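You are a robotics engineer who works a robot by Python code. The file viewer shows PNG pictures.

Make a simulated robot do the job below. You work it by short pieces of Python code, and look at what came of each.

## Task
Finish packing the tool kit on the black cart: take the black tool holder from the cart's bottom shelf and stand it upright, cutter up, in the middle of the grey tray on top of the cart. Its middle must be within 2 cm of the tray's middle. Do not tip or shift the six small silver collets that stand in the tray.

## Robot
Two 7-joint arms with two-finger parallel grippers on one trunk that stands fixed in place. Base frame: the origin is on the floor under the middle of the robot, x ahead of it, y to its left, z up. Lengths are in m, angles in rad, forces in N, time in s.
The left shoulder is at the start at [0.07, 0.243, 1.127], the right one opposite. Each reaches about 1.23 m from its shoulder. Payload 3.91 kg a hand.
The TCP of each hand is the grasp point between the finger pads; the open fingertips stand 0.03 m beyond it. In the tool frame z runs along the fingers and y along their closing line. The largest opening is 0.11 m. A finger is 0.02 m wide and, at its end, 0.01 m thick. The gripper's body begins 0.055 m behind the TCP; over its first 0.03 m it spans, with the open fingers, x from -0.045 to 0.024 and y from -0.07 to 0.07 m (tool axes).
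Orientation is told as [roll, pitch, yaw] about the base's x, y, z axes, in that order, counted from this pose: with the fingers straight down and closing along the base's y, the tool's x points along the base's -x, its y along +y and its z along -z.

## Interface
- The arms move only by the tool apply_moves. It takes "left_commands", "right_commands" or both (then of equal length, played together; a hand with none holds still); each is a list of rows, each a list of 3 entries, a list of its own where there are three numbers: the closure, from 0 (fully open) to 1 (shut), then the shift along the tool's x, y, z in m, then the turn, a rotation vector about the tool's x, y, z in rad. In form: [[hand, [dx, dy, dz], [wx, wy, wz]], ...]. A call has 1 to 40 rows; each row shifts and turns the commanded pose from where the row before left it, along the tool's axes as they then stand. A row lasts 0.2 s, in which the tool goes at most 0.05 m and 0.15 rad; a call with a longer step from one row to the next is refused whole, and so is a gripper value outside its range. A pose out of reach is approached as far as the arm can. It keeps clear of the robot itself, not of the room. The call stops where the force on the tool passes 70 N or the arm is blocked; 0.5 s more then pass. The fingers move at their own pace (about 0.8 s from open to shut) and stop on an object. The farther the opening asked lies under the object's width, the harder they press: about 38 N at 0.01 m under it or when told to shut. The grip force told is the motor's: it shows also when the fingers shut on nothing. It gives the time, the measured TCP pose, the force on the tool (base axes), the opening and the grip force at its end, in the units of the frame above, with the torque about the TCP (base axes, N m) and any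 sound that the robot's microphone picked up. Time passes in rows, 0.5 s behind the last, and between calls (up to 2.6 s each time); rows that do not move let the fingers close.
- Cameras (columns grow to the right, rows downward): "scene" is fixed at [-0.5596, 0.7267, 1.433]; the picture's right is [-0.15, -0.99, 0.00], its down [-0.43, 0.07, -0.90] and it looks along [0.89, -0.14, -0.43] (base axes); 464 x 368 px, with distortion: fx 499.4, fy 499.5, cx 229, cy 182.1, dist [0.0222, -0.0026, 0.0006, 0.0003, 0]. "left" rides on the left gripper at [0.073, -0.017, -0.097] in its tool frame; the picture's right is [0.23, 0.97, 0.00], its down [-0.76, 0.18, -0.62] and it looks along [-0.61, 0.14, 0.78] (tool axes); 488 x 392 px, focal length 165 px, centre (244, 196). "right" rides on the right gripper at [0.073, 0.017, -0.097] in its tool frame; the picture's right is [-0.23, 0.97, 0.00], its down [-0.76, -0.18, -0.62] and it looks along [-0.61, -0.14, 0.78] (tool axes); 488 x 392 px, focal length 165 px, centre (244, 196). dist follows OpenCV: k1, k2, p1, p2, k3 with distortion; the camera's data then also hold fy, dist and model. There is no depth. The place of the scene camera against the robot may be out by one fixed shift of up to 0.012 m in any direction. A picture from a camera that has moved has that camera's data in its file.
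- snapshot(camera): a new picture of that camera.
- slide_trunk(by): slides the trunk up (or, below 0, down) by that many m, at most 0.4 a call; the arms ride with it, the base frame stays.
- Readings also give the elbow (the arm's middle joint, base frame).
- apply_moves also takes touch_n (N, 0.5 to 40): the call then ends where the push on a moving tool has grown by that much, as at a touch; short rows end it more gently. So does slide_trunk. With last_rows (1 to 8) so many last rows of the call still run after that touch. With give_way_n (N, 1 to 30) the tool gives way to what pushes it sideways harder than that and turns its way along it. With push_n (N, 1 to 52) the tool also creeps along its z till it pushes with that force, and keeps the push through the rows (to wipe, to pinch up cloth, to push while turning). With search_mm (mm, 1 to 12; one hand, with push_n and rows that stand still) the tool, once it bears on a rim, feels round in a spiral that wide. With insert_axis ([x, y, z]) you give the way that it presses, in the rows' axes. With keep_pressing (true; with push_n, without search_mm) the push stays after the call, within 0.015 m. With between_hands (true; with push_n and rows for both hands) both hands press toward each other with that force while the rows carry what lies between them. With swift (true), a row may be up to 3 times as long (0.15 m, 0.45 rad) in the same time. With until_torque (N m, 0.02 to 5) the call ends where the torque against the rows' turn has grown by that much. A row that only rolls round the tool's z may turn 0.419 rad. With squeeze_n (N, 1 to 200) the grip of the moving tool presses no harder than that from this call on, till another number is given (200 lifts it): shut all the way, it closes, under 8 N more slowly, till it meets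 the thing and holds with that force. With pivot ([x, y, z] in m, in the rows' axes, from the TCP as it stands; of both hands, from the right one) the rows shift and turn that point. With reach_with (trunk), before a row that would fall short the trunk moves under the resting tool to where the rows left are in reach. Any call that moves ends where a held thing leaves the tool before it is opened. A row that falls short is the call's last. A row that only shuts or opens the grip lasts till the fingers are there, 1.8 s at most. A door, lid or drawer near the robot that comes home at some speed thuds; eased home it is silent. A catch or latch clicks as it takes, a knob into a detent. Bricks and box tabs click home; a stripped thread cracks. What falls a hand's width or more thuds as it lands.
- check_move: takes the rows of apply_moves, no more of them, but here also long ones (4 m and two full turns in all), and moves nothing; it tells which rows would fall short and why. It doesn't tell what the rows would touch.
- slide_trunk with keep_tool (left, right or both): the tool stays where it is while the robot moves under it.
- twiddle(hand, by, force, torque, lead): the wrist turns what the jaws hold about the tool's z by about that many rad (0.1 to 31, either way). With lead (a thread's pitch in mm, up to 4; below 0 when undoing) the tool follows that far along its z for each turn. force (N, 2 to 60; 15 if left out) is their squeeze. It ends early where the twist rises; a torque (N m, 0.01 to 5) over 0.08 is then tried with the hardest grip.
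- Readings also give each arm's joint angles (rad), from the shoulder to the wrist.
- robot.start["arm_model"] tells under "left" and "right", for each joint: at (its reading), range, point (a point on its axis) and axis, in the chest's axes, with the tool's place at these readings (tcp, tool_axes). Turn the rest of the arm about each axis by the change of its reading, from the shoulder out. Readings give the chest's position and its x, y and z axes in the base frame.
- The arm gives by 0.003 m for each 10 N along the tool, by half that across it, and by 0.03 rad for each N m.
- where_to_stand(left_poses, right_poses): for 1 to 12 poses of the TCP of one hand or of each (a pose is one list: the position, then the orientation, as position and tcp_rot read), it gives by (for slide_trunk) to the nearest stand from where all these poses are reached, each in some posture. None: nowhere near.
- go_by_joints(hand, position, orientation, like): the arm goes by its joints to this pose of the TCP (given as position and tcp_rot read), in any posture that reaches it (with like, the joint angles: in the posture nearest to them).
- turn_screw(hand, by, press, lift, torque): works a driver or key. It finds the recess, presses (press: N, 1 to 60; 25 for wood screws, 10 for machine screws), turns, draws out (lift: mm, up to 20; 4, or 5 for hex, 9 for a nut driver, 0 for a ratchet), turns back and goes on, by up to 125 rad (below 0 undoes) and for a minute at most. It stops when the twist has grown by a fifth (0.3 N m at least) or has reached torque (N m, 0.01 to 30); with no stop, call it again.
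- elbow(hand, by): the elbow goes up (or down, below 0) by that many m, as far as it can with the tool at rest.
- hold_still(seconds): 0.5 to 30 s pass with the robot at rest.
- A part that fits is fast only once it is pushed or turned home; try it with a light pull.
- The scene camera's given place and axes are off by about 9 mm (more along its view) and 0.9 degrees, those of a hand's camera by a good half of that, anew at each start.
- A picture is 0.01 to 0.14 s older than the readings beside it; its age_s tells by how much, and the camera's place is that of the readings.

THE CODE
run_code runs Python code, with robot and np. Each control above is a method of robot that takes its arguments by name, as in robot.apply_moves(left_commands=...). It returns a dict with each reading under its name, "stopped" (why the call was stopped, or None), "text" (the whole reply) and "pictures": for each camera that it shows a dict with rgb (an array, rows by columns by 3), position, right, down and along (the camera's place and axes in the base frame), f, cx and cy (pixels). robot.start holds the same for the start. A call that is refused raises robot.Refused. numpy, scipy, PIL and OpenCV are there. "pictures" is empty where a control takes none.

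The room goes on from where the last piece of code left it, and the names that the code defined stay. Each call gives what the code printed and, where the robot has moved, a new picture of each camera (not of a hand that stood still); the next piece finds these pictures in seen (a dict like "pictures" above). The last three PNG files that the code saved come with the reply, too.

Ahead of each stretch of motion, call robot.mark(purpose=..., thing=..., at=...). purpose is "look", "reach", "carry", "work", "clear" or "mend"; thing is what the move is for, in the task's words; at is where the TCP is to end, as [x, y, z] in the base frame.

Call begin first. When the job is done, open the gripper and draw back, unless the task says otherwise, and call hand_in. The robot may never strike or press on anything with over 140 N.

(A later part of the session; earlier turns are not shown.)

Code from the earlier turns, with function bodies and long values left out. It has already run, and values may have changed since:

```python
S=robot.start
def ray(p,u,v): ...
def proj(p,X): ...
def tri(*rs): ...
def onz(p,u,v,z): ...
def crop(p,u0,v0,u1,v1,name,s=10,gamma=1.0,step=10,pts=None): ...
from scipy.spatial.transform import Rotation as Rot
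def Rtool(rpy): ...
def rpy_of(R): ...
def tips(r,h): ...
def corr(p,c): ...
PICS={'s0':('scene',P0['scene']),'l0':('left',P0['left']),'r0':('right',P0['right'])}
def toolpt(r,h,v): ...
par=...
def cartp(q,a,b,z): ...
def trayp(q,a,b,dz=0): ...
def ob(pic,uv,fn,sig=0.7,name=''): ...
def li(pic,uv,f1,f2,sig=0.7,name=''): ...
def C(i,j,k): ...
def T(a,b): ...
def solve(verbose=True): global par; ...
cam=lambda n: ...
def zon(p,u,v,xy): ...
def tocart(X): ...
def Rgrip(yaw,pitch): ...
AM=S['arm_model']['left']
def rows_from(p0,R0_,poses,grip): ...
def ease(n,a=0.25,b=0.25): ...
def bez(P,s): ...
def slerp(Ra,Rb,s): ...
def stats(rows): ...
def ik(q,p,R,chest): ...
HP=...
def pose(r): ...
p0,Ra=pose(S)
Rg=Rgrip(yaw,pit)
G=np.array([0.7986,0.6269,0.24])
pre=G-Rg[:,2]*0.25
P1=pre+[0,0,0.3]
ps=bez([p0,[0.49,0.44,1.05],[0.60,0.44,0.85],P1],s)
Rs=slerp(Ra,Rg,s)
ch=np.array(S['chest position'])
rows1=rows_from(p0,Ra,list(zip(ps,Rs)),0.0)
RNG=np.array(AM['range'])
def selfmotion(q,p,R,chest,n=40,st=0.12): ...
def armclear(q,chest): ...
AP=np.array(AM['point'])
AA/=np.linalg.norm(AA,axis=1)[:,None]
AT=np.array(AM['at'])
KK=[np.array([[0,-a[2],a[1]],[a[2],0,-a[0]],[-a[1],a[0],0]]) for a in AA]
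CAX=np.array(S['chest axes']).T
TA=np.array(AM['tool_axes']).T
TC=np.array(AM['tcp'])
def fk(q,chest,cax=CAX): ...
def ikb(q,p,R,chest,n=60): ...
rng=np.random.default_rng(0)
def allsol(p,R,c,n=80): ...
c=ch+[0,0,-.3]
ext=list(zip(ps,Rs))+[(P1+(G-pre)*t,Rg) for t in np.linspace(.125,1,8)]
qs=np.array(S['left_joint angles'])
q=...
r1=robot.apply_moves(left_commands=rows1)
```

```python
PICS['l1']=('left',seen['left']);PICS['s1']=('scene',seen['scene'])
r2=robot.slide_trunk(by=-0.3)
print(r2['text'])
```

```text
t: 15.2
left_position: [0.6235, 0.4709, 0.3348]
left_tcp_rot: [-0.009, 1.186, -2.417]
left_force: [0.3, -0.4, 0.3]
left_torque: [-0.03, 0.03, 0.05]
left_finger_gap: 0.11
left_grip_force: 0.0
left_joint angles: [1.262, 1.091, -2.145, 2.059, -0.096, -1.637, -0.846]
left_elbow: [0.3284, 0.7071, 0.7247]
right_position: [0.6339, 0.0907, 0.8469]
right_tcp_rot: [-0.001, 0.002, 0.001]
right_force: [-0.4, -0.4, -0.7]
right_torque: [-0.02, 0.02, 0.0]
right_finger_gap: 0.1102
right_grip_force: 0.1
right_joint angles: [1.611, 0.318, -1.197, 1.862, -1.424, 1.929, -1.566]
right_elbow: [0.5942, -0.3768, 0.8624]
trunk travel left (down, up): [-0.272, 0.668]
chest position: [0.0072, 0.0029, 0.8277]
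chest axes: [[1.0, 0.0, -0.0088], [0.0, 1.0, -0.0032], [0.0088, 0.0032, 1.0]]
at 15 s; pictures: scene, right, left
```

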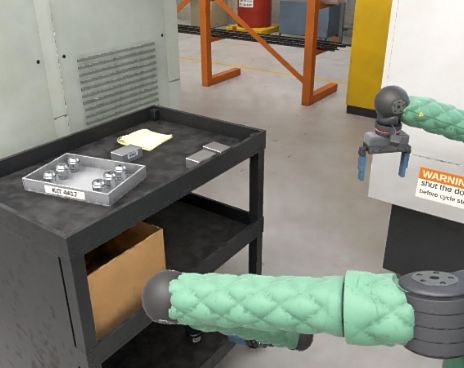

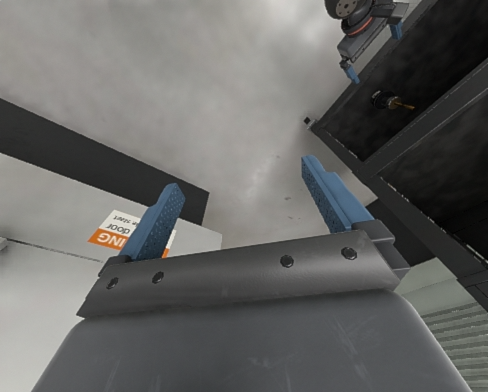

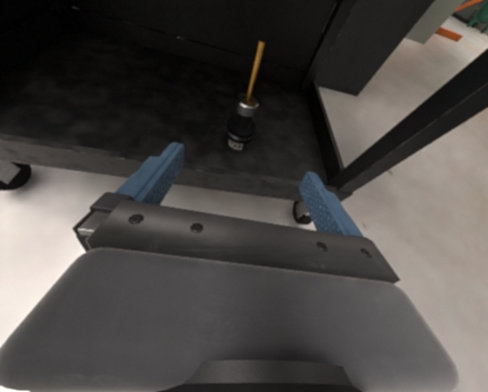

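```python
PICS['l2']=('left',seen['left']);PICS['s2']=('scene',seen['scene']);PICS['r2']=('right',seen['right'])
H=par['hold'];hp=[[H[0],H[1],z] for z in(.14,.19,.2516,.337)]
crop(cam('l2'),210,30,285,165,'a.png',9,0.5,pts=hp)
crop(cam('r2'),335,15,425,125,'b.png',11,0.5,pts=hp+tips(r2,'left'))
crop(cam('s2'),345,125,425,190,'c.png',11,0.8,pts=tips(r2,'right'))
```

```text
at 15 s; pictures: a.png, b.png, c.png
```

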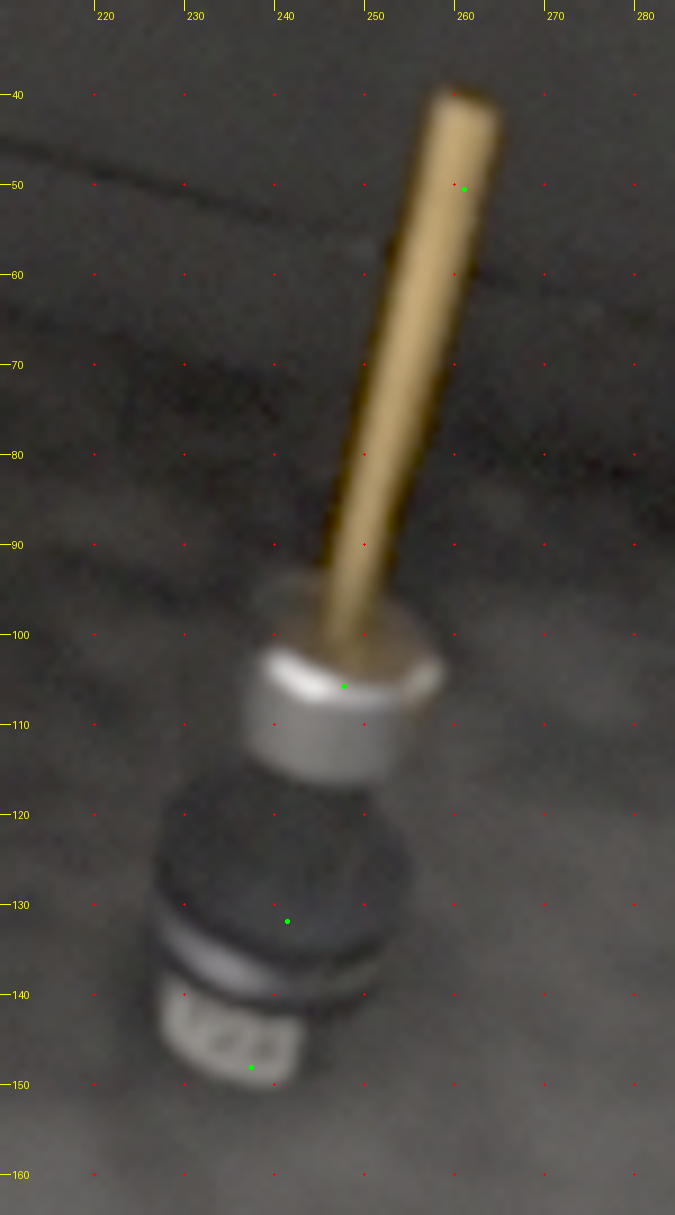

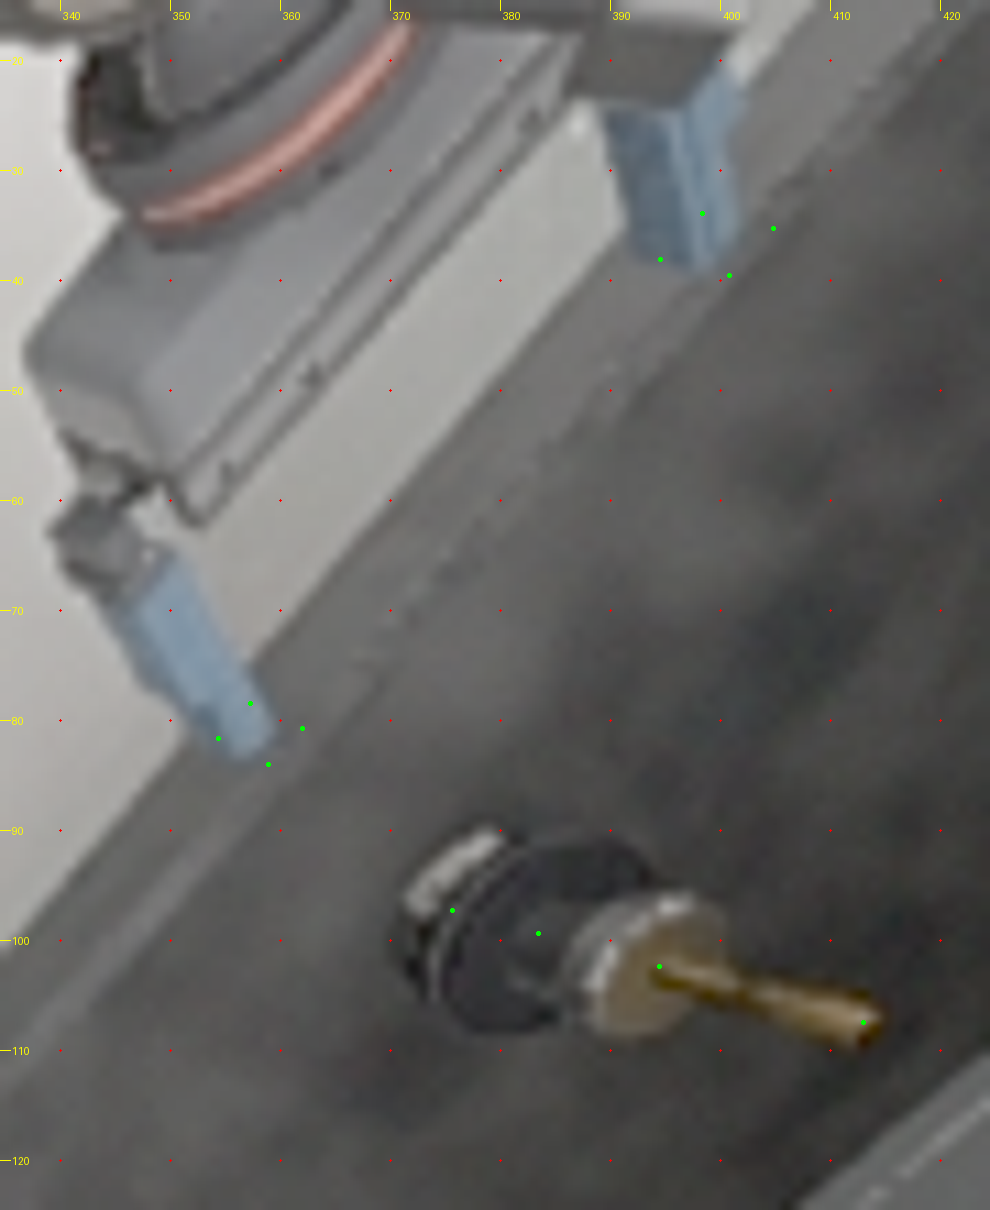

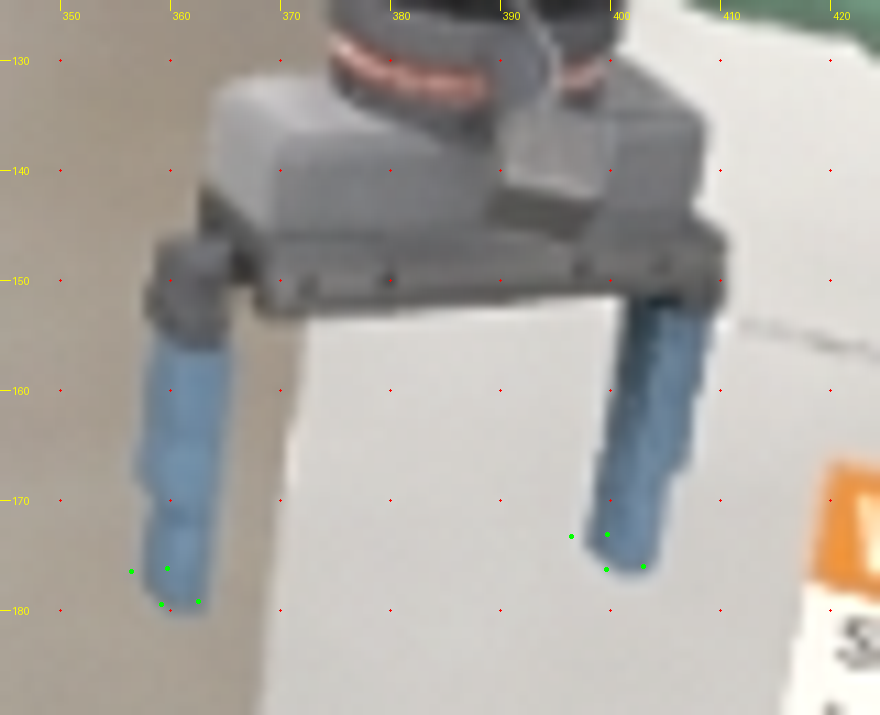

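```python
par['cut']=np.array([0.337])
nut=lambda q:q['hold'][:3];cut=lambda q:np.r_[q['hold'][:2],q['cut']]
ob('l2',(248.3,100.2),nut,.7,'nut');ob('l2',(261.6,41.7),cut,.7,'cut')
ob('r2',(394.6,102.6),nut,.7,'nut');ob('r2',(412.8,107.4),cut,.7,'cut');ob('s0',(191.8,294),cut,.7,'cut')
for y,uv in [(.06,(360.4,178.8)),(-.06,(401.1,175.2))]:
    X=toolpt(r2,'right',(0,y,.03));ob('s2',uv,lambda q,X=X:X,0.7,'tip')
for v,uv in [((.01,-.055,.03),(398.3,39.7)),((.01,.055,.03),(359.8,80.7))]:
    X=toolpt(r2,'left',v);print(proj(cam('r2'),X));ob('r2',uv,lambda q,X=X:X,0.7,'ltip')
solve()
H=par['hold'];hp=[[H[0],H[1],z] for z in(H[2],par['cut'][0])]
cp=[cartp(par,a,0,z) for a in np.linspace(0,par['cart'][3],25) for z in par['cz']]
crop(cam('l1'),180,120,400,240,'a.png',6,0.5,pts=hp+cp)
crop(cam('l2'),0,0,488,260,'b.png',3,0.5,step=20,pts=hp+cp)
crop(cam('s2'),140,90,280,200,'c.png',8,0.6,pts=cp+[C(1,1,0)(par)])
```

```text
[400.8188  39.584 ]
[362.0019  80.689 ]
cartNearTopLow s0 [0.5799 3.8999]
cartNearTopLow l0 [ 2.4542 -1.4389]
box2b l0 [0.3795 1.6025]
box2c s0 [2.8617 0.1936]
box2c l0 [0.4752 1.2226]
cartFarMidTop r0 [-0.4047  1.1219]
cartFarBotTop r0 [-1.6498 -0.4986]
farTop r0 [ 1.1061 -0.5933]
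farBackTop r0 [-1.3379  1.782 ]
farBotLow r0 [-0.3117  1.1542]
scene [ 0.0133 -0.0013  0.0079 -0.0098  0.0034  0.0092] [0.0062 0.0045 0.0033 0.003  0.0043 0.0018]
left [-0.0024  0.0039 -0.0024 -0.0057  0.0005 -0.0019] [0.0008 0.0008 0.0012 0.0031 0.0033 0.0036]
right [ 0.004  -0.0073  0.001  -0.014   0.0114  0.0078] [0.0007 0.0007 0.0011 0.0032 0.0027 0.0026]
cart [ 0.3418  0.9026 -0.7852  0.7541  0.4737] [0.002  0.0021 0.0039 0.0029 0.0061]
cz [0.8868 0.8311 0.5788 0.5179 0.2016 0.1343] [0.002  0.0048 0.0027 0.0029 0.0097 0.0048]
tray [ 0.6905  0.8993 -0.5309  0.1806  0.2605  0.874 ] [0.0026 0.0022 0.0068 0.0021 0.0025 0.0021]
hold [0.7973 0.6276 0.2615] [0.0022 0.0019 0.0024]
box1a [0.7439 0.6317 0.8696] [0.0037 0.0021 0.0023]
box1b [0.7065 0.5964 0.8696] [0.0032 0.0017 0.0022]
box1c [0.7675 0.5395 0.8692] [0.0019 0.0019 0.0019]
box1d [0.8032 0.5752 0.8701] [0.0022 0.0023 0.002 ]
box2a [0.8289 0.5738 0.8688] [0.0023 0.0021 0.0018]
box2b [0.7683 0.5247 0.8691] [0.002  0.0017 0.0017]
box2c [0.8009 0.4858 0.8703] [0.0025 0.0021 0.002 ]
collet1 [0.6097 0.8603 0.8832] [0.0067 0.0051 0.0063]
cut [0.3458] [0.0016]
at 15 s; pictures: a.png, b.png, c.png
```

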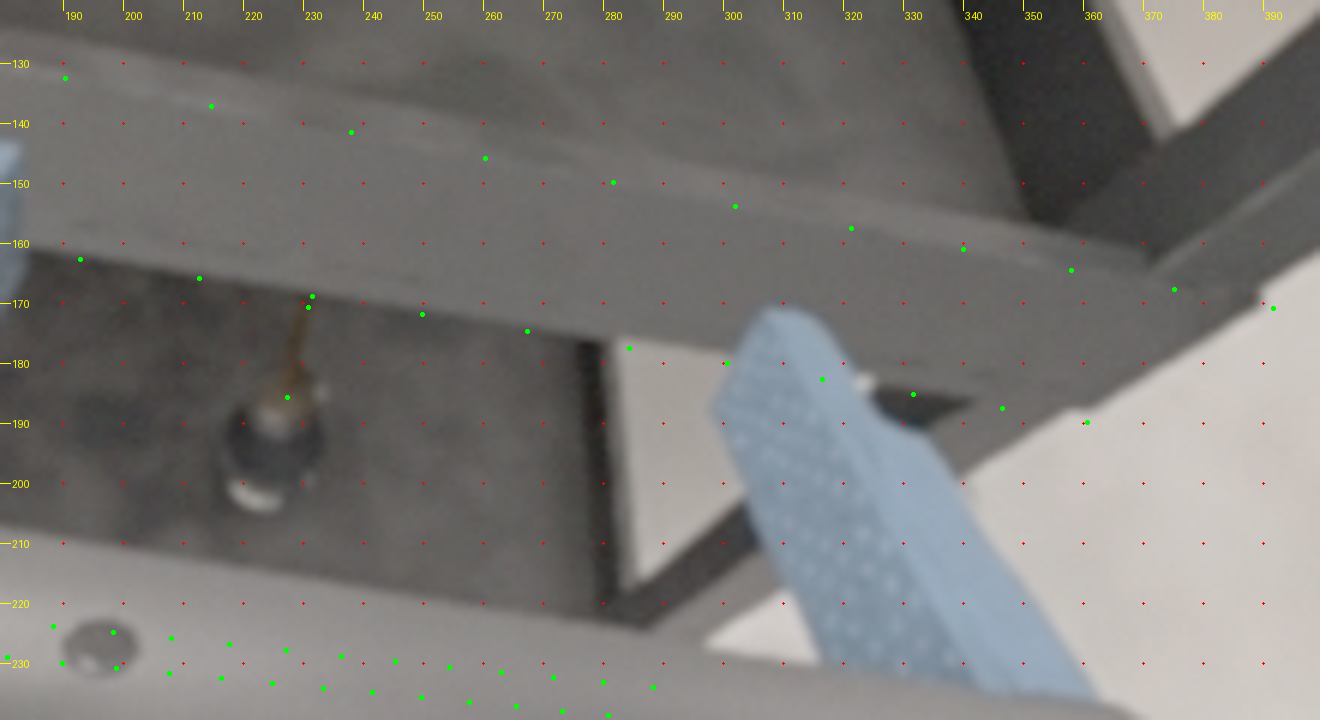

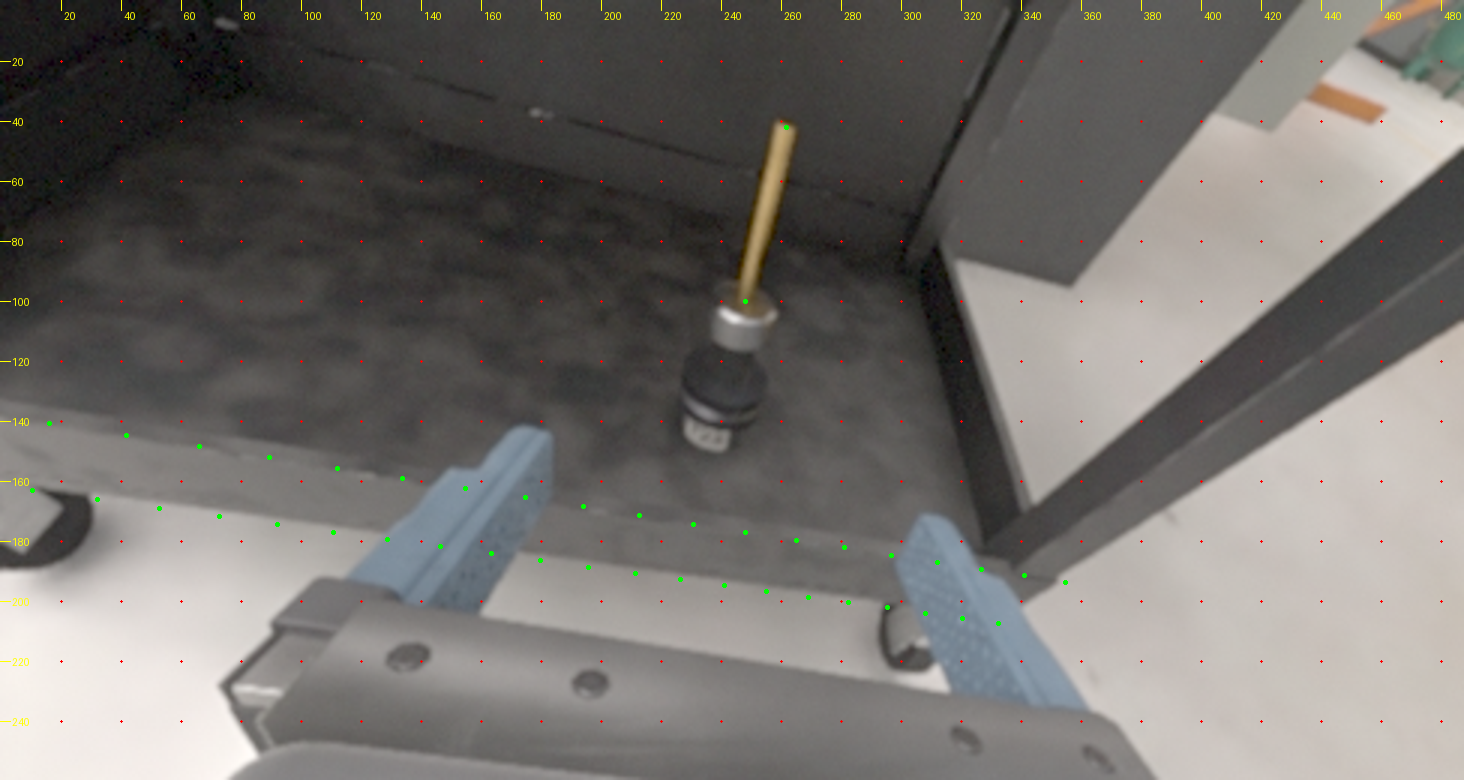

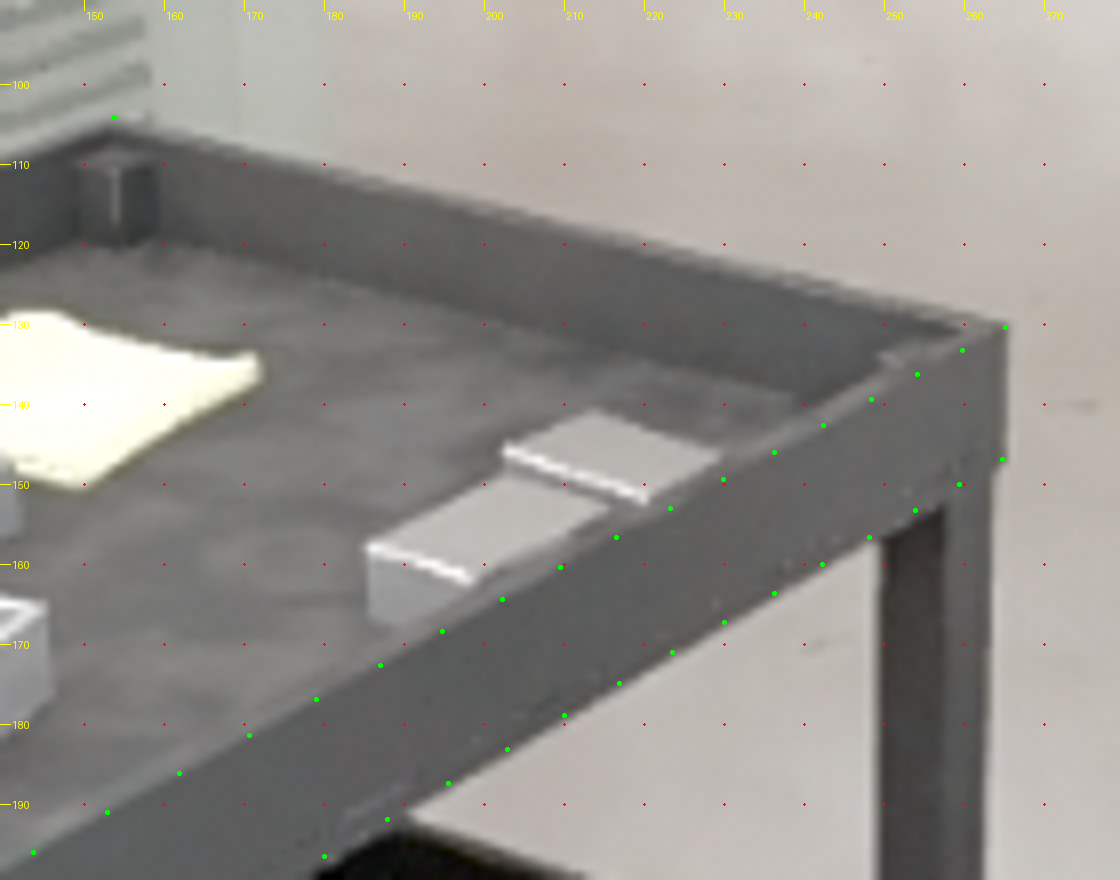

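```python
lc=cam('l2');H=par['hold']
dv=(lc['position']-H)[:2];dv/=np.linalg.norm(dv)
print('nut r',zon(lc,259,104,H),zon(lc,236.5,108,H),'flange r',zon(lc,255.5,127,H),zon(lc,226.3,126,H))
print('nut bottom',zon(lc,244.5,116.6,H[:2]+dv*.021),'nut chamfer',zon(lc,246.5,106.3,H[:2]+dv*.020))
print('flange top edge',zon(lc,240,135.5,H[:2]+dv*.0315),'flange low',zon(lc,238.5,142,H[:2]+dv*.0315),'label low',zon(lc,237,150,H[:2]+dv*.026))
sc=cam('s0');dv=(sc['position']-H)[:2];dv/=np.linalg.norm(dv);print('label low',zon(sc,194,342.3,H[:2]+dv*.026))
print('tray bottom',zon(sc,108.5,205.5,trayp(par,-1,-1)),zon(sc,24,189.5,trayp(par,-1,1)))
q=np.array(r2['left_joint angles']);c=np.array(r2['chest position']);p2,R2=pose(r2)
off=p2-fk(q,c)[0];print('fk off',off)
for yw,pt in[(42,22),(42,15),(48,15),(55,15)]:
    R=Rgrip(np.radians(yw),np.radians(pt));G=np.r_[H[:2],0.250];q=np.array(r2['left_joint angles'])
    o=[]
    for t,Rt in zip(np.linspace(0,1,6),slerp(R2,R,np.linspace(0,1,6))):
        q,e=ikb(q,p2+(G-p2)*t-off,Rt,c);o.append(round(float(armclear(q,c)),3))
    print(yw,pt,o,q.round(2),fk(q,c)[2][3],tocart(fk(q,c)[2][3]))
```

```text
nut r (np.float64(0.2613550730852805), 0.021259226937281574) (np.float64(0.24091282818590026), 0.01806985560669618) flange r (np.float64(0.21307274403534743), 0.028170464704501613) (np.float64(0.19626506127939386), 0.03255743330069487)
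nut bottom (np.float64(0.24197974867638236), 0.0006526213283179837) nut chamfer (np.float64(0.261801435503992), 0.00013264903352342157)
flange top edge (np.float64(0.2056633651733099), 0.000653133237996788) flange low (np.float64(0.18803000298639516), 0.0007609479536000466) label low (np.float64(0.15872613873238584), 0.0016935562339123137)
label low (np.float64(0.1562434901616223), 0.0002744594694346235)
tray bottom (np.float64(0.8433439563913534), 0.0019716661908343956) (np.float64(0.8402662749362891), 0.0006773426012467903)
fk off [ 0.0047  0.0024 -0.0077]
42 22 [0.175, 0.158, 0.141, 0.123, 0.104, 0.08] [ 1.24  0.98 -2.12  1.48 -0.05 -1.15 -0.8 ] [0.3722 0.672  0.7026] [ 0.1846 -0.1416]
42 15 [0.175, 0.158, 0.141, 0.124, 0.107, 0.086] [ 1.21  0.95 -2.13  1.45 -0.15 -1.25 -0.74] [0.3785 0.6638 0.6908] [ 0.1948 -0.1429]
48 15 [0.175, 0.158, 0.14, 0.123, 0.107, 0.086] [ 1.2   0.93 -2.11  1.43 -0.06 -1.32 -0.75] [0.387  0.6555 0.6848] [ 0.2067 -0.1428]
55 15 [0.175, 0.157, 0.139, 0.122, 0.106, 0.086] [ 1.19  0.9  -2.08  1.4   0.04 -1.4  -0.76] [0.3967 0.645  0.6773] [ 0.221  -0.1433]
at 15 s; pictures: none, as the robot has not moved
```

```python
Rg=Rgrip(np.radians(42),np.radians(16));G=np.r_[H[:2],0.2515]
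pc,Rc=P1-[0,0,.3],Rs[-1]
print('cmd vs meas',pc-p2,Rot.from_matrix(Rc@R2.T).as_rotvec())
A=G-Rg[:,2]*0.065
s=ease(9,.35,.45)
rows=rows_from(p2,R2,list(zip(bez([p2,A-Rg[:,2]*.06,A],s),slerp(R2,Rg,s))),0.0);print(stats(rows))
ck=robot.check_move(left_commands=rows)['text'];print(ck)
if 'every row' in ck:
    robot.mark(purpose='reach',thing='black tool holder',at=G.tolist())
    r3=robot.apply_moves(left_commands=rows);print(r3['text']);print(A,rpy_of(Rg),armclear(r3['left_joint angles'],r3['chest position']))
```

```text
cmd vs meas [ 0.0028  0.0009 -0.0011] [-0.002  -0.0029  0.0001]
(9, np.float64(0.028609674672754073), np.float64(0.01644835661983488))
every row is in reach
t: 17.4
left_position: [0.7501, 0.586, 0.2701]
left_tcp_rot: [-0.003, 1.289, -2.412]
left_force: [0.8, -0.4, 0.7]
left_torque: [-0.04, 0.0, 0.01]
left_finger_gap: 0.11
left_grip_force: 0.0
left_joint angles: [1.222, 1.007, -2.124, 1.628, -0.157, -1.363, -0.773]
left_elbow: [0.3624, 0.6838, 0.6992]
right_position: [0.6338, 0.0907, 0.8465]
right_tcp_rot: [-0.001, 0.002, 0.001]
right_force: [-0.7, -0.7, 0.7]
right_torque: [0.0, -0.01, 0.03]
right_finger_gap: 0.1102
right_grip_force: 0.1
right_joint angles: [1.611, 0.318, -1.196, 1.862, -1.424, 1.929, -1.564]
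right_elbow: [0.5942, -0.3768, 0.8624]
left joints allow a turn about the tool's z of: [2.443, -5.76]
trunk travel left (down, up): [-0.272, 0.668]
chest position: [0.0076, 0.0032, 0.8273]
chest axes: [[1.0, 0.0, -0.0093], [0.0, 1.0, -0.0035], [0.0093, 0.0035, 1.0]]
[0.7508 0.5858 0.2694] [ 0.      1.2915 -2.4086] 0.11289588505459942
at 17 s; pictures: scene, left
```

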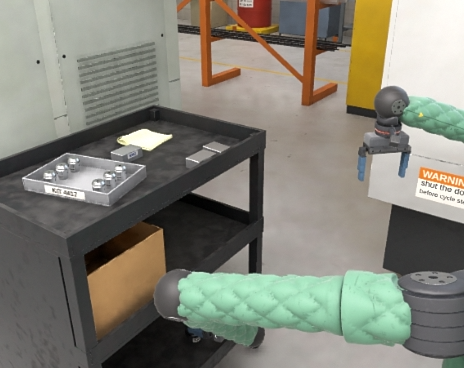

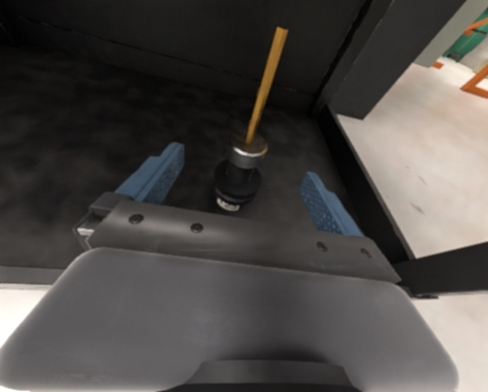

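```python
PICS['l3']=('left',seen['left'])
def ring(xy,z,r,n=16): return [[xy[0]+r*np.cos(t),xy[1]+r*np.sin(t),z] for t in np.linspace(0,2*np.pi,n,endpoint=False)]
hp=[nut(par),cut(par)]+ring(H,H[2],.021)+ring(H,.242,.021)+ring(H,.2056,.0315)
crop(cam('l3'),200,15,305,220,'a.png',6,0.5,pts=hp)
sn=robot.snapshot(camera='right');PICS['r3']=('right',sn['pictures']['right'])
crop(cam('r3'),320,0,470,150,'b.png',7,0.5,pts=[nut(par),cut(par)]+tips(r3,'left'))
```

```text
at 17 s; pictures: a.png, b.png
```

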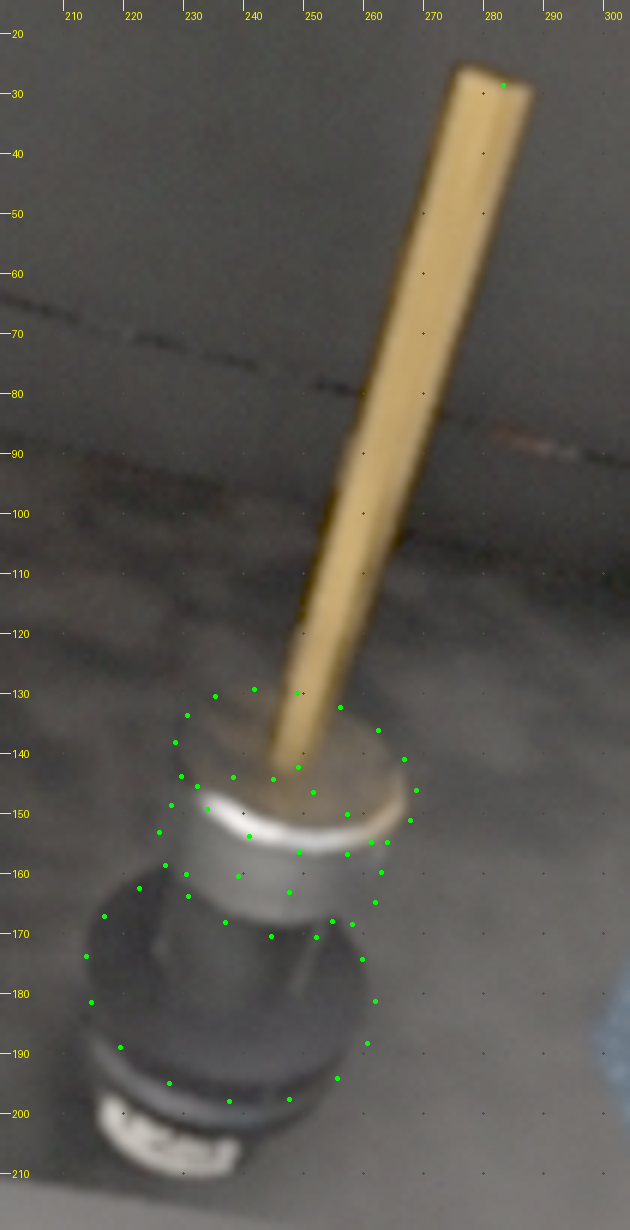

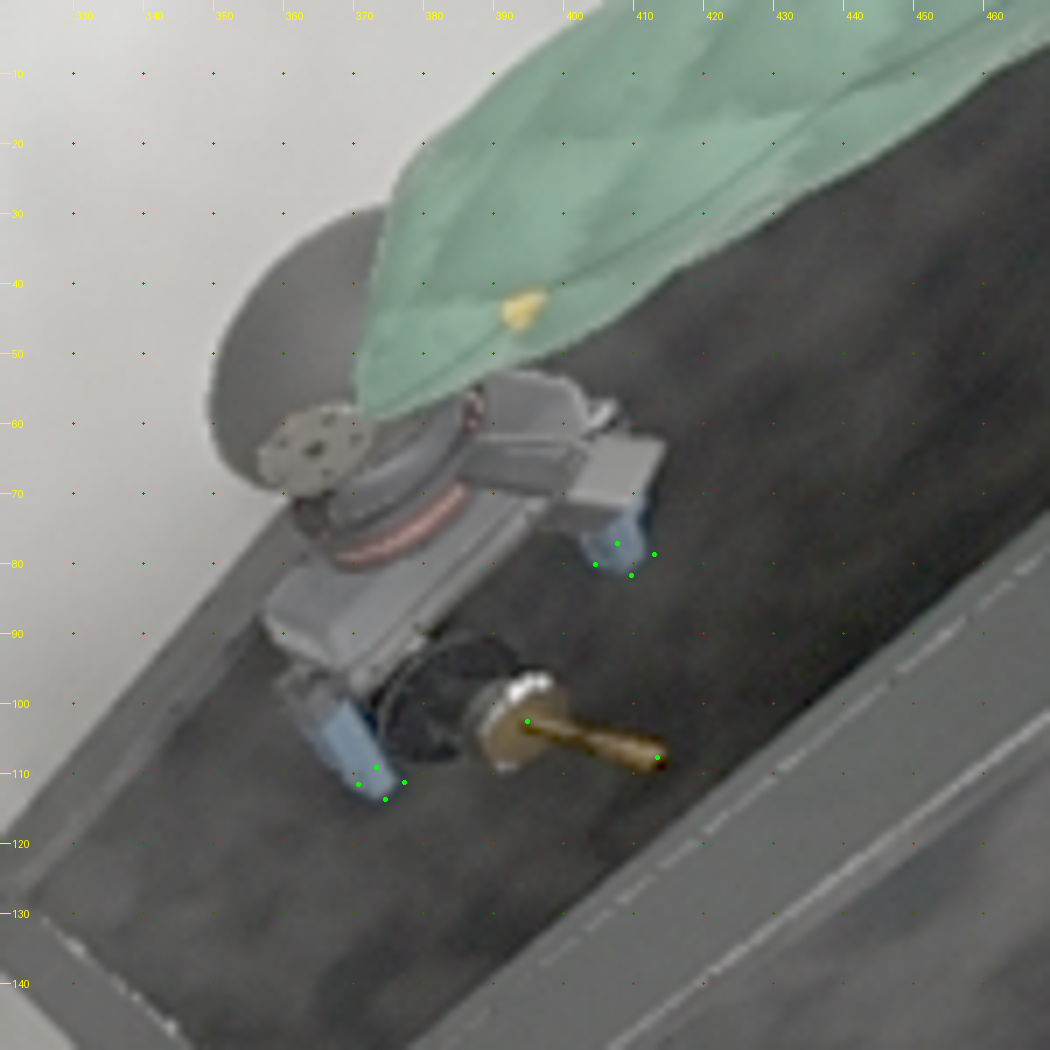

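```python
ob('l3',(248,141.2),nut,.7,'nut');ob('l3',(282.2,27.6),cut,.7,'cut');ob('l1',(227.2,184.7),nut,.8,'nut')
ob('s2',(265.4,130.3),C(1,0,0),.7,'farTop');ob('s2',(153.5,104.7),C(1,1,0),.7,'farBackTop')
solve(False);H=par['hold'];print(H,par['cut'],par['tray'])
G=np.r_[H[:2],H[2]-0.0105];p3,R3=pose(r3)
s=ease(6,.3,.6)
rows=rows_from(p3,R3,list(zip(bez([p3,G],s),slerp(R3,Rg,s))),[.05,.1,.15,.22,.3,.38])+[[1.0,[0,0,0],[0,0,0]]]
robot.mark(purpose='reach',thing='black tool holder',at=G.tolist())
r4=robot.apply_moves(left_commands=rows);print(r4['text']);print(G,armclear(r4['left_joint angles'],r4['chest position']))
```

```text
[0.7975 0.6289 0.2615] [0.346] [ 0.6899  0.8997 -0.5294  0.1807  0.2607  0.874 ]
t: 19.8
left_position: [0.7988, 0.6289, 0.251]
left_tcp_rot: [0.006, 1.297, -2.404]
left_force: [-2.4, -0.2, 0.4]
left_torque: [0.04, -0.06, -0.01]
left_finger_gap: 0.0404
left_grip_force: 37.8
left_joint angles: [1.21, 0.962, -2.117, 1.454, -0.15, -1.239, -0.745]
left_elbow: [0.3786, 0.666, 0.6897]
right_position: [0.6339, 0.0907, 0.8464]
right_tcp_rot: [-0.001, 0.002, 0.001]
right_force: [-0.1, 0.3, -0.1]
right_torque: [-0.03, 0.0, -0.03]
right_finger_gap: 0.1102
right_grip_force: 0.1
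right_joint angles: [1.611, 0.318, -1.196, 1.864, -1.424, 1.929, -1.564]
right_elbow: [0.5951, -0.3798, 0.8622]
left joints allow a turn about the tool's z of: [2.443, -6.283]
trunk travel left (down, up): [-0.272, 0.668]
chest position: [0.0077, 0.0031, 0.8272]
chest axes: [[1.0, 0.0, -0.0094], [0.0, 1.0, -0.0034], [0.0094, 0.0034, 0.9999]]
[0.7975 0.6289 0.251 ] 0.08431977185759297
at 20 s; pictures: scene, left
```

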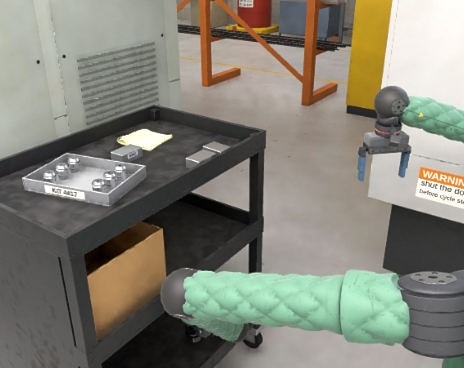

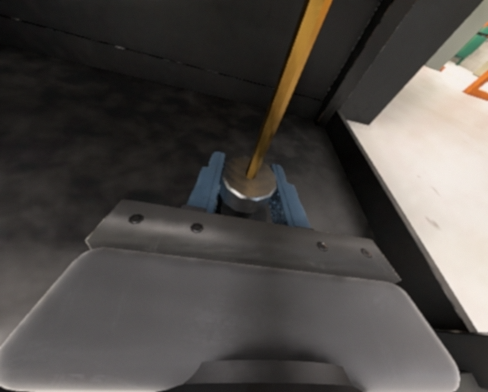

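```python
PICS['l4']=('left',seen['left'])
p4,R4=pose(r4);bk=-np.array([np.cos(np.radians(42)),np.sin(np.radians(42)),0]);up=np.array([0,0,1.])
OUT=G+bk*.245+up*.11
s=ease(16,.45,.25)
ps=bez([G,G+up*.06+bk*.003,G+up*.10+bk*.035,OUT],s)
q=np.array(r4['left_joint angles']);c=np.array(r4['chest position']);off=p4-fk(q,c)[0];ok=True
for p in ps:
    q,e=ikb(q,p-off,Rg,c);b=tocart(p)[1];base=p[2]-0.105;cl=armclear(q,c)
    lipcl=np.hypot(max(0,abs(b-.006)-.006-.032),max(0,base-.205))
    print('b %.3f base %.3f lip %.3f arm %.3f'%(b,base,lipcl,cl));ok&=lipcl>.025 and cl>.074
rows=rows_from(G,Rg,[(p,Rg) for p in ps],1.0);print(stats(rows))
ck=robot.check_move(left_commands=rows)['text'];print(ck,ok)
PLACE=np.r_[par['tray'][:2],0.947]
if ok and 'every row' in ck:
    robot.mark(purpose='carry',thing='black tool holder',at=PLACE.tolist())
    r5=robot.apply_moves(left_commands=rows);print(r5['text'])
```

```text
b 0.128 base 0.149 lip 0.084 arm 0.083
b 0.127 base 0.157 lip 0.083 arm 0.083
b 0.125 base 0.169 lip 0.081 arm 0.083
b 0.119 base 0.185 lip 0.075 arm 0.084
b 0.107 base 0.202 lip 0.063 arm 0.090
b 0.089 base 0.216 lip 0.047 arm 0.101
b 0.068 base 0.227 lip 0.032 arm 0.113
b 0.044 base 0.235 lip 0.030 arm 0.124
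b 0.020 base 0.241 lip 0.036 arm 0.135
b -0.004 base 0.246 lip 0.041 arm 0.145
b -0.029 base 0.249 lip 0.044 arm 0.154
b -0.053 base 0.252 lip 0.051 arm 0.162
b -0.077 base 0.254 lip 0.066 arm 0.169
b -0.098 base 0.255 lip 0.083 arm 0.175
b -0.111 base 0.256 lip 0.094 arm 0.179
b -0.116 base 0.256 lip 0.099 arm 0.181
(16, np.float64(0.02474919576024252), np.float64(0.0))
every row is in reach True
t: 23.5
left_position: [0.6157, 0.4653, 0.3571]
left_tcp_rot: [0.006, 1.295, -2.404]
left_force: [0.0, -0.5, -8.9]
left_torque: [0.0, 0.04, 0.04]
left_finger_gap: 0.0404
left_grip_force: 37.4
left_joint angles: [1.267, 1.087, -2.157, 2.093, -0.18, -1.744, -0.846]
left_elbow: [0.3278, 0.7092, 0.7259]
right_position: [0.6343, 0.091, 0.8446]
right_tcp_rot: [-0.001, 0.002, 0.001]
right_force: [-0.1, -0.2, 0.3]
right_torque: [0.02, -0.01, -0.03]
right_finger_gap: 0.1102
right_grip_force: 0.1
right_joint angles: [1.609, 0.318, -1.197, 1.864, -1.424, 1.927, -1.564]
right_elbow: [0.5951, -0.3798, 0.8622]
left joints allow a turn about the tool's z of: [2.269, -4.189]
trunk travel left (down, up): [-0.272, 0.668]
chest position: [0.0077, 0.0033, 0.8278]
chest axes: [[1.0, 0.0, -0.0095], [0.0, 1.0, -0.0037], [0.0095, 0.0037, 0.9999]]
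at 23 s; pictures: scene, left
```

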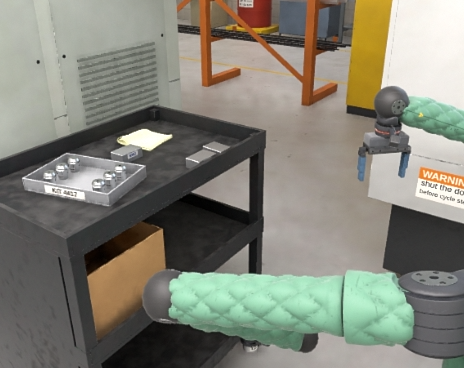

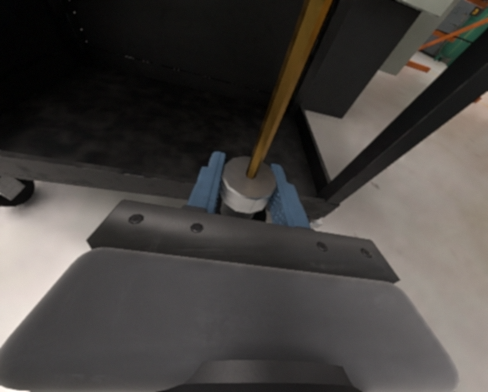

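```python
PICS['l5']=('left',seen['left'])
r6=robot.slide_trunk(by=0.3);print(r6['text'])
p6,R6=pose(r6);sag=np.array([0,0,-.004])
st=p6-sag
ABV=np.r_[par['tray'][:2],1.025]
s=ease(26,.25,.35)
ps=bez([st,[0.585,0.50,0.90],[0.53,0.57,1.10],[0.60,0.76,1.075],ABV],s)
q=np.array(r6['left_joint angles']);c=np.array(r6['chest position']);off=p6-fk(q,c)[0]
for p in ps:
    q,e=ikb(q,p-off,Rg,c);b=tocart(p)[1];base=p[2]-0.109;cl=armclear(q,c)
    lipcl=np.hypot(max(0,-b-.035),max(0,base-.89))
    print(p,'b %.3f base %.3f lip %.3f arm %.3f'%(b,base,lipcl,cl),q.round(2),round(e,3))
rows7=rows_from(st,Rg,[(p,Rg) for p in ps],1.0);print(stats(rows7))
print(robot.check_move(left_commands=rows7+rows_from(ABV,Rg,[(PLACE,Rg)],1.0))['text'])
```

```text
t: 27.7
left_position: [0.6153, 0.4654, 0.6565]
left_tcp_rot: [0.006, 1.295, -2.404]
left_force: [0.0, -0.2, -9.1]
left_torque: [0.04, 0.02, -0.06]
left_finger_gap: 0.0404
left_grip_force: 38.4
left_joint angles: [1.258, 1.087, -2.155, 2.093, -0.185, -1.747, -0.845]
left_elbow: [0.3286, 0.7069, 1.0241]
right_position: [0.6345, 0.0914, 1.1461]
right_tcp_rot: [-0.001, 0.002, 0.002]
right_force: [-0.4, 1.0, -0.5]
right_torque: [0.0, 0.02, 0.0]
right_finger_gap: 0.1102
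right_grip_force: 0.0
right_joint angles: [1.606, 0.319, -1.194, 1.873, -1.426, 1.927, -1.559]
right_elbow: [0.5941, -0.378, 1.1609]
trunk travel left (down, up): [-0.572, 0.368]
chest position: [0.0115, 0.005, 1.13]
chest axes: [[1.0, 0.0, -0.0094], [0.0, 1.0, -0.0038], [0.0094, 0.0038, 0.9999]]
[0.6148 0.466  0.6647] b -0.116 base 0.556 lip 0.081 arm 0.177 [ 1.27  1.1  -2.15  2.11 -0.17 -1.74 -0.86] 0.0
[0.6132 0.4678 0.6769] b -0.116 base 0.568 lip 0.081 arm 0.179 [ 1.29  1.12 -2.15  2.13 -0.17 -1.74 -0.88] 0.0
[0.6105 0.471  0.6964] b -0.115 base 0.587 lip 0.080 arm 0.184 [ 1.31  1.15 -2.15  2.16 -0.17 -1.74 -0.9 ] 0.0
[0.6069 0.4755 0.7221] b -0.115 base 0.613 lip 0.080 arm 0.192 [ 1.35  1.18 -2.14  2.21 -0.16 -1.74 -0.94] 0.0
[0.6024 0.4815 0.7523] b -0.114 base 0.643 lip 0.079 arm 0.204 [ 1.39  1.23 -2.13  2.25 -0.15 -1.73 -0.98] 0.0
[0.5974 0.489  0.7852] b -0.112 base 0.676 lip 0.077 arm 0.219 [ 1.43  1.28 -2.12  2.3  -0.13 -1.72 -1.04] 0.0
[0.5923 0.4981 0.8188] b -0.109 base 0.710 lip 0.074 arm 0.235 [ 1.48  1.34 -2.1   2.34 -0.11 -1.7  -1.09] 0.0
[0.5874 0.5088 0.8519] b -0.105 base 0.743 lip 0.070 arm 0.252 [ 1.53  1.4  -2.08  2.38 -0.08 -1.67 -1.16] 0.0
[0.5828 0.5214 0.8844] b -0.099 base 0.775 lip 0.064 arm 0.269 [ 1.57  1.46 -2.05  2.41 -0.05 -1.64 -1.22] 0.0
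[0.579  0.5363 0.916 ] b -0.091 base 0.807 lip 0.056 arm 0.284 [ 1.62  1.52 -2.02  2.43 -0.01 -1.6  -1.29] 0.0
[0.5761 0.554  0.9462] b -0.081 base 0.837 lip 0.046 arm 0.293 [ 1.66  1.58 -1.98  2.44  0.03 -1.56 -1.36] 0.0
[0.5747 0.575  0.9744] b -0.067 base 0.865 lip 0.032 arm 0.294 [ 1.7   1.64 -1.94  2.44  0.08 -1.51 -1.43] 0.0
[0.5753 0.5994 0.9996] b -0.049 base 0.891 lip 0.014 arm 0.294 [ 1.74  1.69 -1.9   2.42  0.13 -1.46 -1.51] 0.0
[0.5783 0.6273 1.0207] b -0.027 base 0.912 lip 0.022 arm 0.290 [ 1.76  1.73 -1.86  2.39  0.18 -1.4  -1.57] 0.0
[0.5839 0.6579 1.0368] b -0.002 base 0.928 lip 0.038 arm 0.284 [ 1.78  1.76 -1.83  2.34  0.22 -1.33 -1.63] 0.0
[0.5922 0.6903 1.0476] b 0.027 base 0.939 lip 0.049 arm 0.274 [ 1.79  1.78 -1.81  2.29  0.25 -1.27 -1.68] 0.0
[0.6028 0.7233 1.0532] b 0.058 base 0.944 lip 0.054 arm 0.263 [ 1.8   1.78 -1.8   2.22  0.27 -1.2  -1.71] 0.0
[0.6151 0.756  1.0546] b 0.090 base 0.946 lip 0.056 arm 0.250 [ 1.8   1.78 -1.79  2.15  0.28 -1.14 -1.74] 0.0
[0.6284 0.787  1.0526] b 0.121 base 0.944 lip 0.054 arm 0.238 [ 1.8   1.77 -1.8   2.08  0.29 -1.07 -1.75] 0.0
[0.642  0.8153 1.0484] b 0.151 base 0.939 lip 0.049 arm 0.227 [ 1.8   1.76 -1.8   2.01  0.29 -1.02 -1.76] 0.0
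[0.6549 0.8402 1.043 ] b 0.177 base 0.934 lip 0.044 arm 0.219 [ 1.79  1.74 -1.81  1.94  0.3  -0.97 -1.76] 0.0
[0.6665 0.8612 1.0375] b 0.201 base 0.928 lip 0.038 arm 0.214 [ 1.79  1.72 -1.82  1.89  0.3  -0.92 -1.76] 0.0
[0.6763 0.8779 1.0324] b 0.219 base 0.923 lip 0.033 arm 0.209 [ 1.79  1.71 -1.83  1.84  0.29 -0.89 -1.76] 0.0
[0.6837 0.8899 1.0284] b 0.233 base 0.919 lip 0.029 arm 0.205 [ 1.78  1.69 -1.83  1.8   0.29 -0.86 -1.76] 0.0
[0.6883 0.8972 1.0259] b 0.241 base 0.917 lip 0.027 arm 0.202 [ 1.78  1.68 -1.84  1.78  0.29 -0.85 -1.75] 0.0
[0.6899 0.8997 1.025 ] b 0.244 base 0.916 lip 0.026 arm 0.201 [ 1.78  1.68 -1.84  1.77  0.29 -0.84 -1.75] 0.0
(26, np.float64(0.035148957698727355), np.float64(0.0))
every row is in reach
at 28 s; pictures: scene, right, left
```

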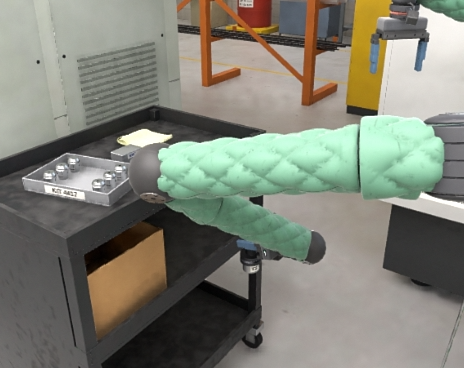

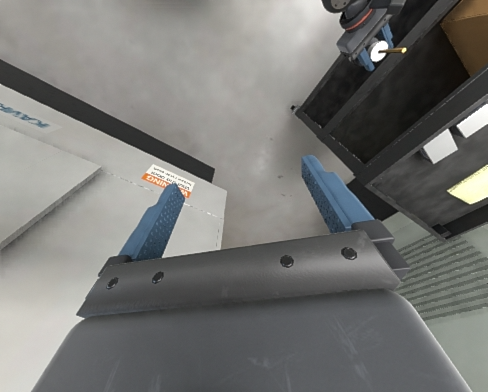

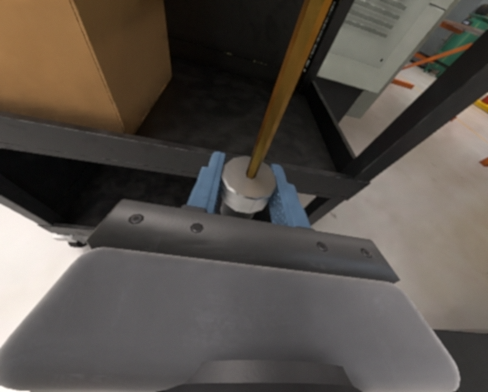

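```python
PICS['s6']=('scene',seen['scene']);PICS['l6']=('left',seen['left']);PICS['r6']=('right',seen['right'])
crop(cam('s6'),225,215,285,290,'a.png',14,0.5,step=5,pts=ring(p6,p6[2]-.1,.026)+ring(p6,p6[2]-.046,.0315)+tips(r6,'left'))
crop(cam('l6'),190,0,340,230,'b.png',5,0.6,pts=ring(p6,p6[2]+.0105,.021)+[p6+up*z for z in np.linspace(.0105,.095,8)])
ABV=np.r_[par['tray'][:2],1.035]
s=ease(28,.25,.35)
ps=bez([st,[0.585,0.49,0.95],[0.51,0.53,1.15],[0.61,0.78,1.11],ABV],s)
q=np.array(r6['left_joint angles'])
for p in ps:
    q,e=ikb(q,p-off,Rg,c);b=tocart(p)[1];base=p[2]-0.109;cl=armclear(q,c)
    lipcl=np.hypot(max(0,-b-.035),max(0,base-.89))
    print(p,'b %.3f base %.3f lip %.3f arm %.3f'%(b,base,lipcl,cl),q.round(2),round(e,3))
rows7=rows_from(st,Rg,[(p,Rg) for p in ps],1.0);print(stats(rows7))
print(robot.check_move(left_commands=rows7+rows_from(ABV,Rg,[(PLACE,Rg)],1.0))['text'])
```

```text
[0.6149 0.4657 0.6644] b -0.116 base 0.555 lip 0.081 arm 0.177 [ 1.27  1.1  -2.15  2.11 -0.17 -1.74 -0.86] 0.0
[0.6136 0.4667 0.6759] b -0.116 base 0.567 lip 0.081 arm 0.179 [ 1.29  1.11 -2.15  2.13 -0.17 -1.74 -0.88] 0.0
[0.6115 0.4684 0.6943] b -0.117 base 0.585 lip 0.082 arm 0.183 [ 1.31  1.14 -2.15  2.16 -0.16 -1.74 -0.9 ] 0.0
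[0.6084 0.4708 0.7189] b -0.117 base 0.610 lip 0.082 arm 0.191 [ 1.34  1.17 -2.14  2.2  -0.16 -1.74 -0.93] 0.0
[0.6045 0.4741 0.7481] b -0.117 base 0.639 lip 0.082 arm 0.201 [ 1.38  1.21 -2.13  2.25 -0.14 -1.74 -0.98] 0.0
[0.5998 0.4783 0.7807] b -0.118 base 0.672 lip 0.083 arm 0.215 [ 1.42  1.26 -2.12  2.3  -0.13 -1.74 -1.03] 0.0
[0.5947 0.4836 0.8147] b -0.118 base 0.706 lip 0.083 arm 0.231 [ 1.47  1.31 -2.1   2.34 -0.1  -1.73 -1.08] 0.0
[0.5894 0.4902 0.8488] b -0.117 base 0.740 lip 0.082 arm 0.247 [ 1.52  1.36 -2.08  2.39 -0.08 -1.72 -1.14] 0.0
[0.5842 0.4983 0.8826] b -0.115 base 0.774 lip 0.080 arm 0.264 [ 1.56  1.41 -2.05  2.42 -0.04 -1.7  -1.2 ] 0.0
[0.5793 0.5083 0.9158] b -0.111 base 0.807 lip 0.076 arm 0.281 [ 1.61  1.46 -2.02  2.45 -0.   -1.68 -1.27] 0.0
[0.5749 0.5208 0.9483] b -0.105 base 0.839 lip 0.070 arm 0.297 [ 1.66  1.52 -1.99  2.47  0.05 -1.65 -1.33] 0.0
[0.5715 0.5365 0.9795] b -0.097 base 0.871 lip 0.062 arm 0.311 [ 1.71  1.57 -1.95  2.48  0.1  -1.61 -1.41] 0.001
[0.5695 0.5559 1.0087] b -0.084 base 0.900 lip 0.050 arm 0.324 [ 1.76  1.63 -1.91  2.48  0.15 -1.57 -1.48] 0.0
[0.5696 0.5795 1.0346] b -0.067 base 0.926 lip 0.048 arm 0.330 [ 1.79  1.67 -1.87  2.46  0.2  -1.52 -1.55] 0.0
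[0.5723 0.6072 1.0559] b -0.046 base 0.947 lip 0.058 arm 0.328 [ 1.82  1.72 -1.83  2.43  0.25 -1.46 -1.62] 0.0
[0.5778 0.638  1.0717] b -0.020 base 0.963 lip 0.073 arm 0.322 [ 1.84  1.75 -1.8   2.38  0.29 -1.4  -1.68] 0.0
[0.5858 0.6706 1.0816] b 0.009 base 0.973 lip 0.083 arm 0.313 [ 1.85  1.77 -1.79  2.33  0.31 -1.33 -1.73] 0.0
[0.596  0.7039 1.0863] b 0.039 base 0.977 lip 0.087 arm 0.301 [ 1.86  1.78 -1.78  2.26  0.33 -1.26 -1.77] 0.0
[0.6078 0.7369 1.0865] b 0.071 base 0.977 lip 0.087 arm 0.287 [ 1.86  1.78 -1.78  2.19  0.34 -1.2  -1.79] 0.0
[0.6206 0.7685 1.0831] b 0.102 base 0.974 lip 0.084 arm 0.272 [ 1.85  1.78 -1.78  2.12  0.34 -1.13 -1.81] 0.0
[0.6337 0.7979 1.0772] b 0.133 base 0.968 lip 0.078 arm 0.259 [ 1.85  1.77 -1.79  2.05  0.34 -1.07 -1.82] 0.0
[0.6465 0.8243 1.0697] b 0.160 base 0.961 lip 0.071 arm 0.247 [ 1.84  1.75 -1.8   1.99  0.34 -1.02 -1.82] 0.0
[0.6585 0.8472 1.0614] b 0.185 base 0.952 lip 0.062 arm 0.237 [ 1.84  1.74 -1.81  1.93  0.33 -0.97 -1.81] 0.0
[0.6691 0.8661 1.0532] b 0.206 base 0.944 lip 0.054 arm 0.229 [ 1.83  1.72 -1.83  1.87  0.33 -0.93 -1.81] 0.0
[0.6779 0.8808 1.0458] b 0.222 base 0.937 lip 0.047 arm 0.222 [ 1.83  1.7  -1.84  1.83  0.32 -0.89 -1.8 ] 0.0
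[0.6844 0.8913 1.04  ] b 0.235 base 0.931 lip 0.041 arm 0.216 [ 1.82  1.69 -1.85  1.8   0.32 -0.87 -1.79] 0.0
[0.6885 0.8976 1.0363] b 0.242 base 0.927 lip 0.037 arm 0.212 [ 1.82  1.69 -1.85  1.78  0.31 -0.85 -1.78] 0.0
[0.6899 0.8997 1.035 ] b 0.244 base 0.926 lip 0.036 arm 0.211 [ 1.82  1.68 -1.85  1.77  0.31 -0.85 -1.78] 0.0
(28, np.float64(0.03509663387453875), np.float64(0.0))
every row is in reach
at 28 s; pictures: scene, a.png, b.png
```

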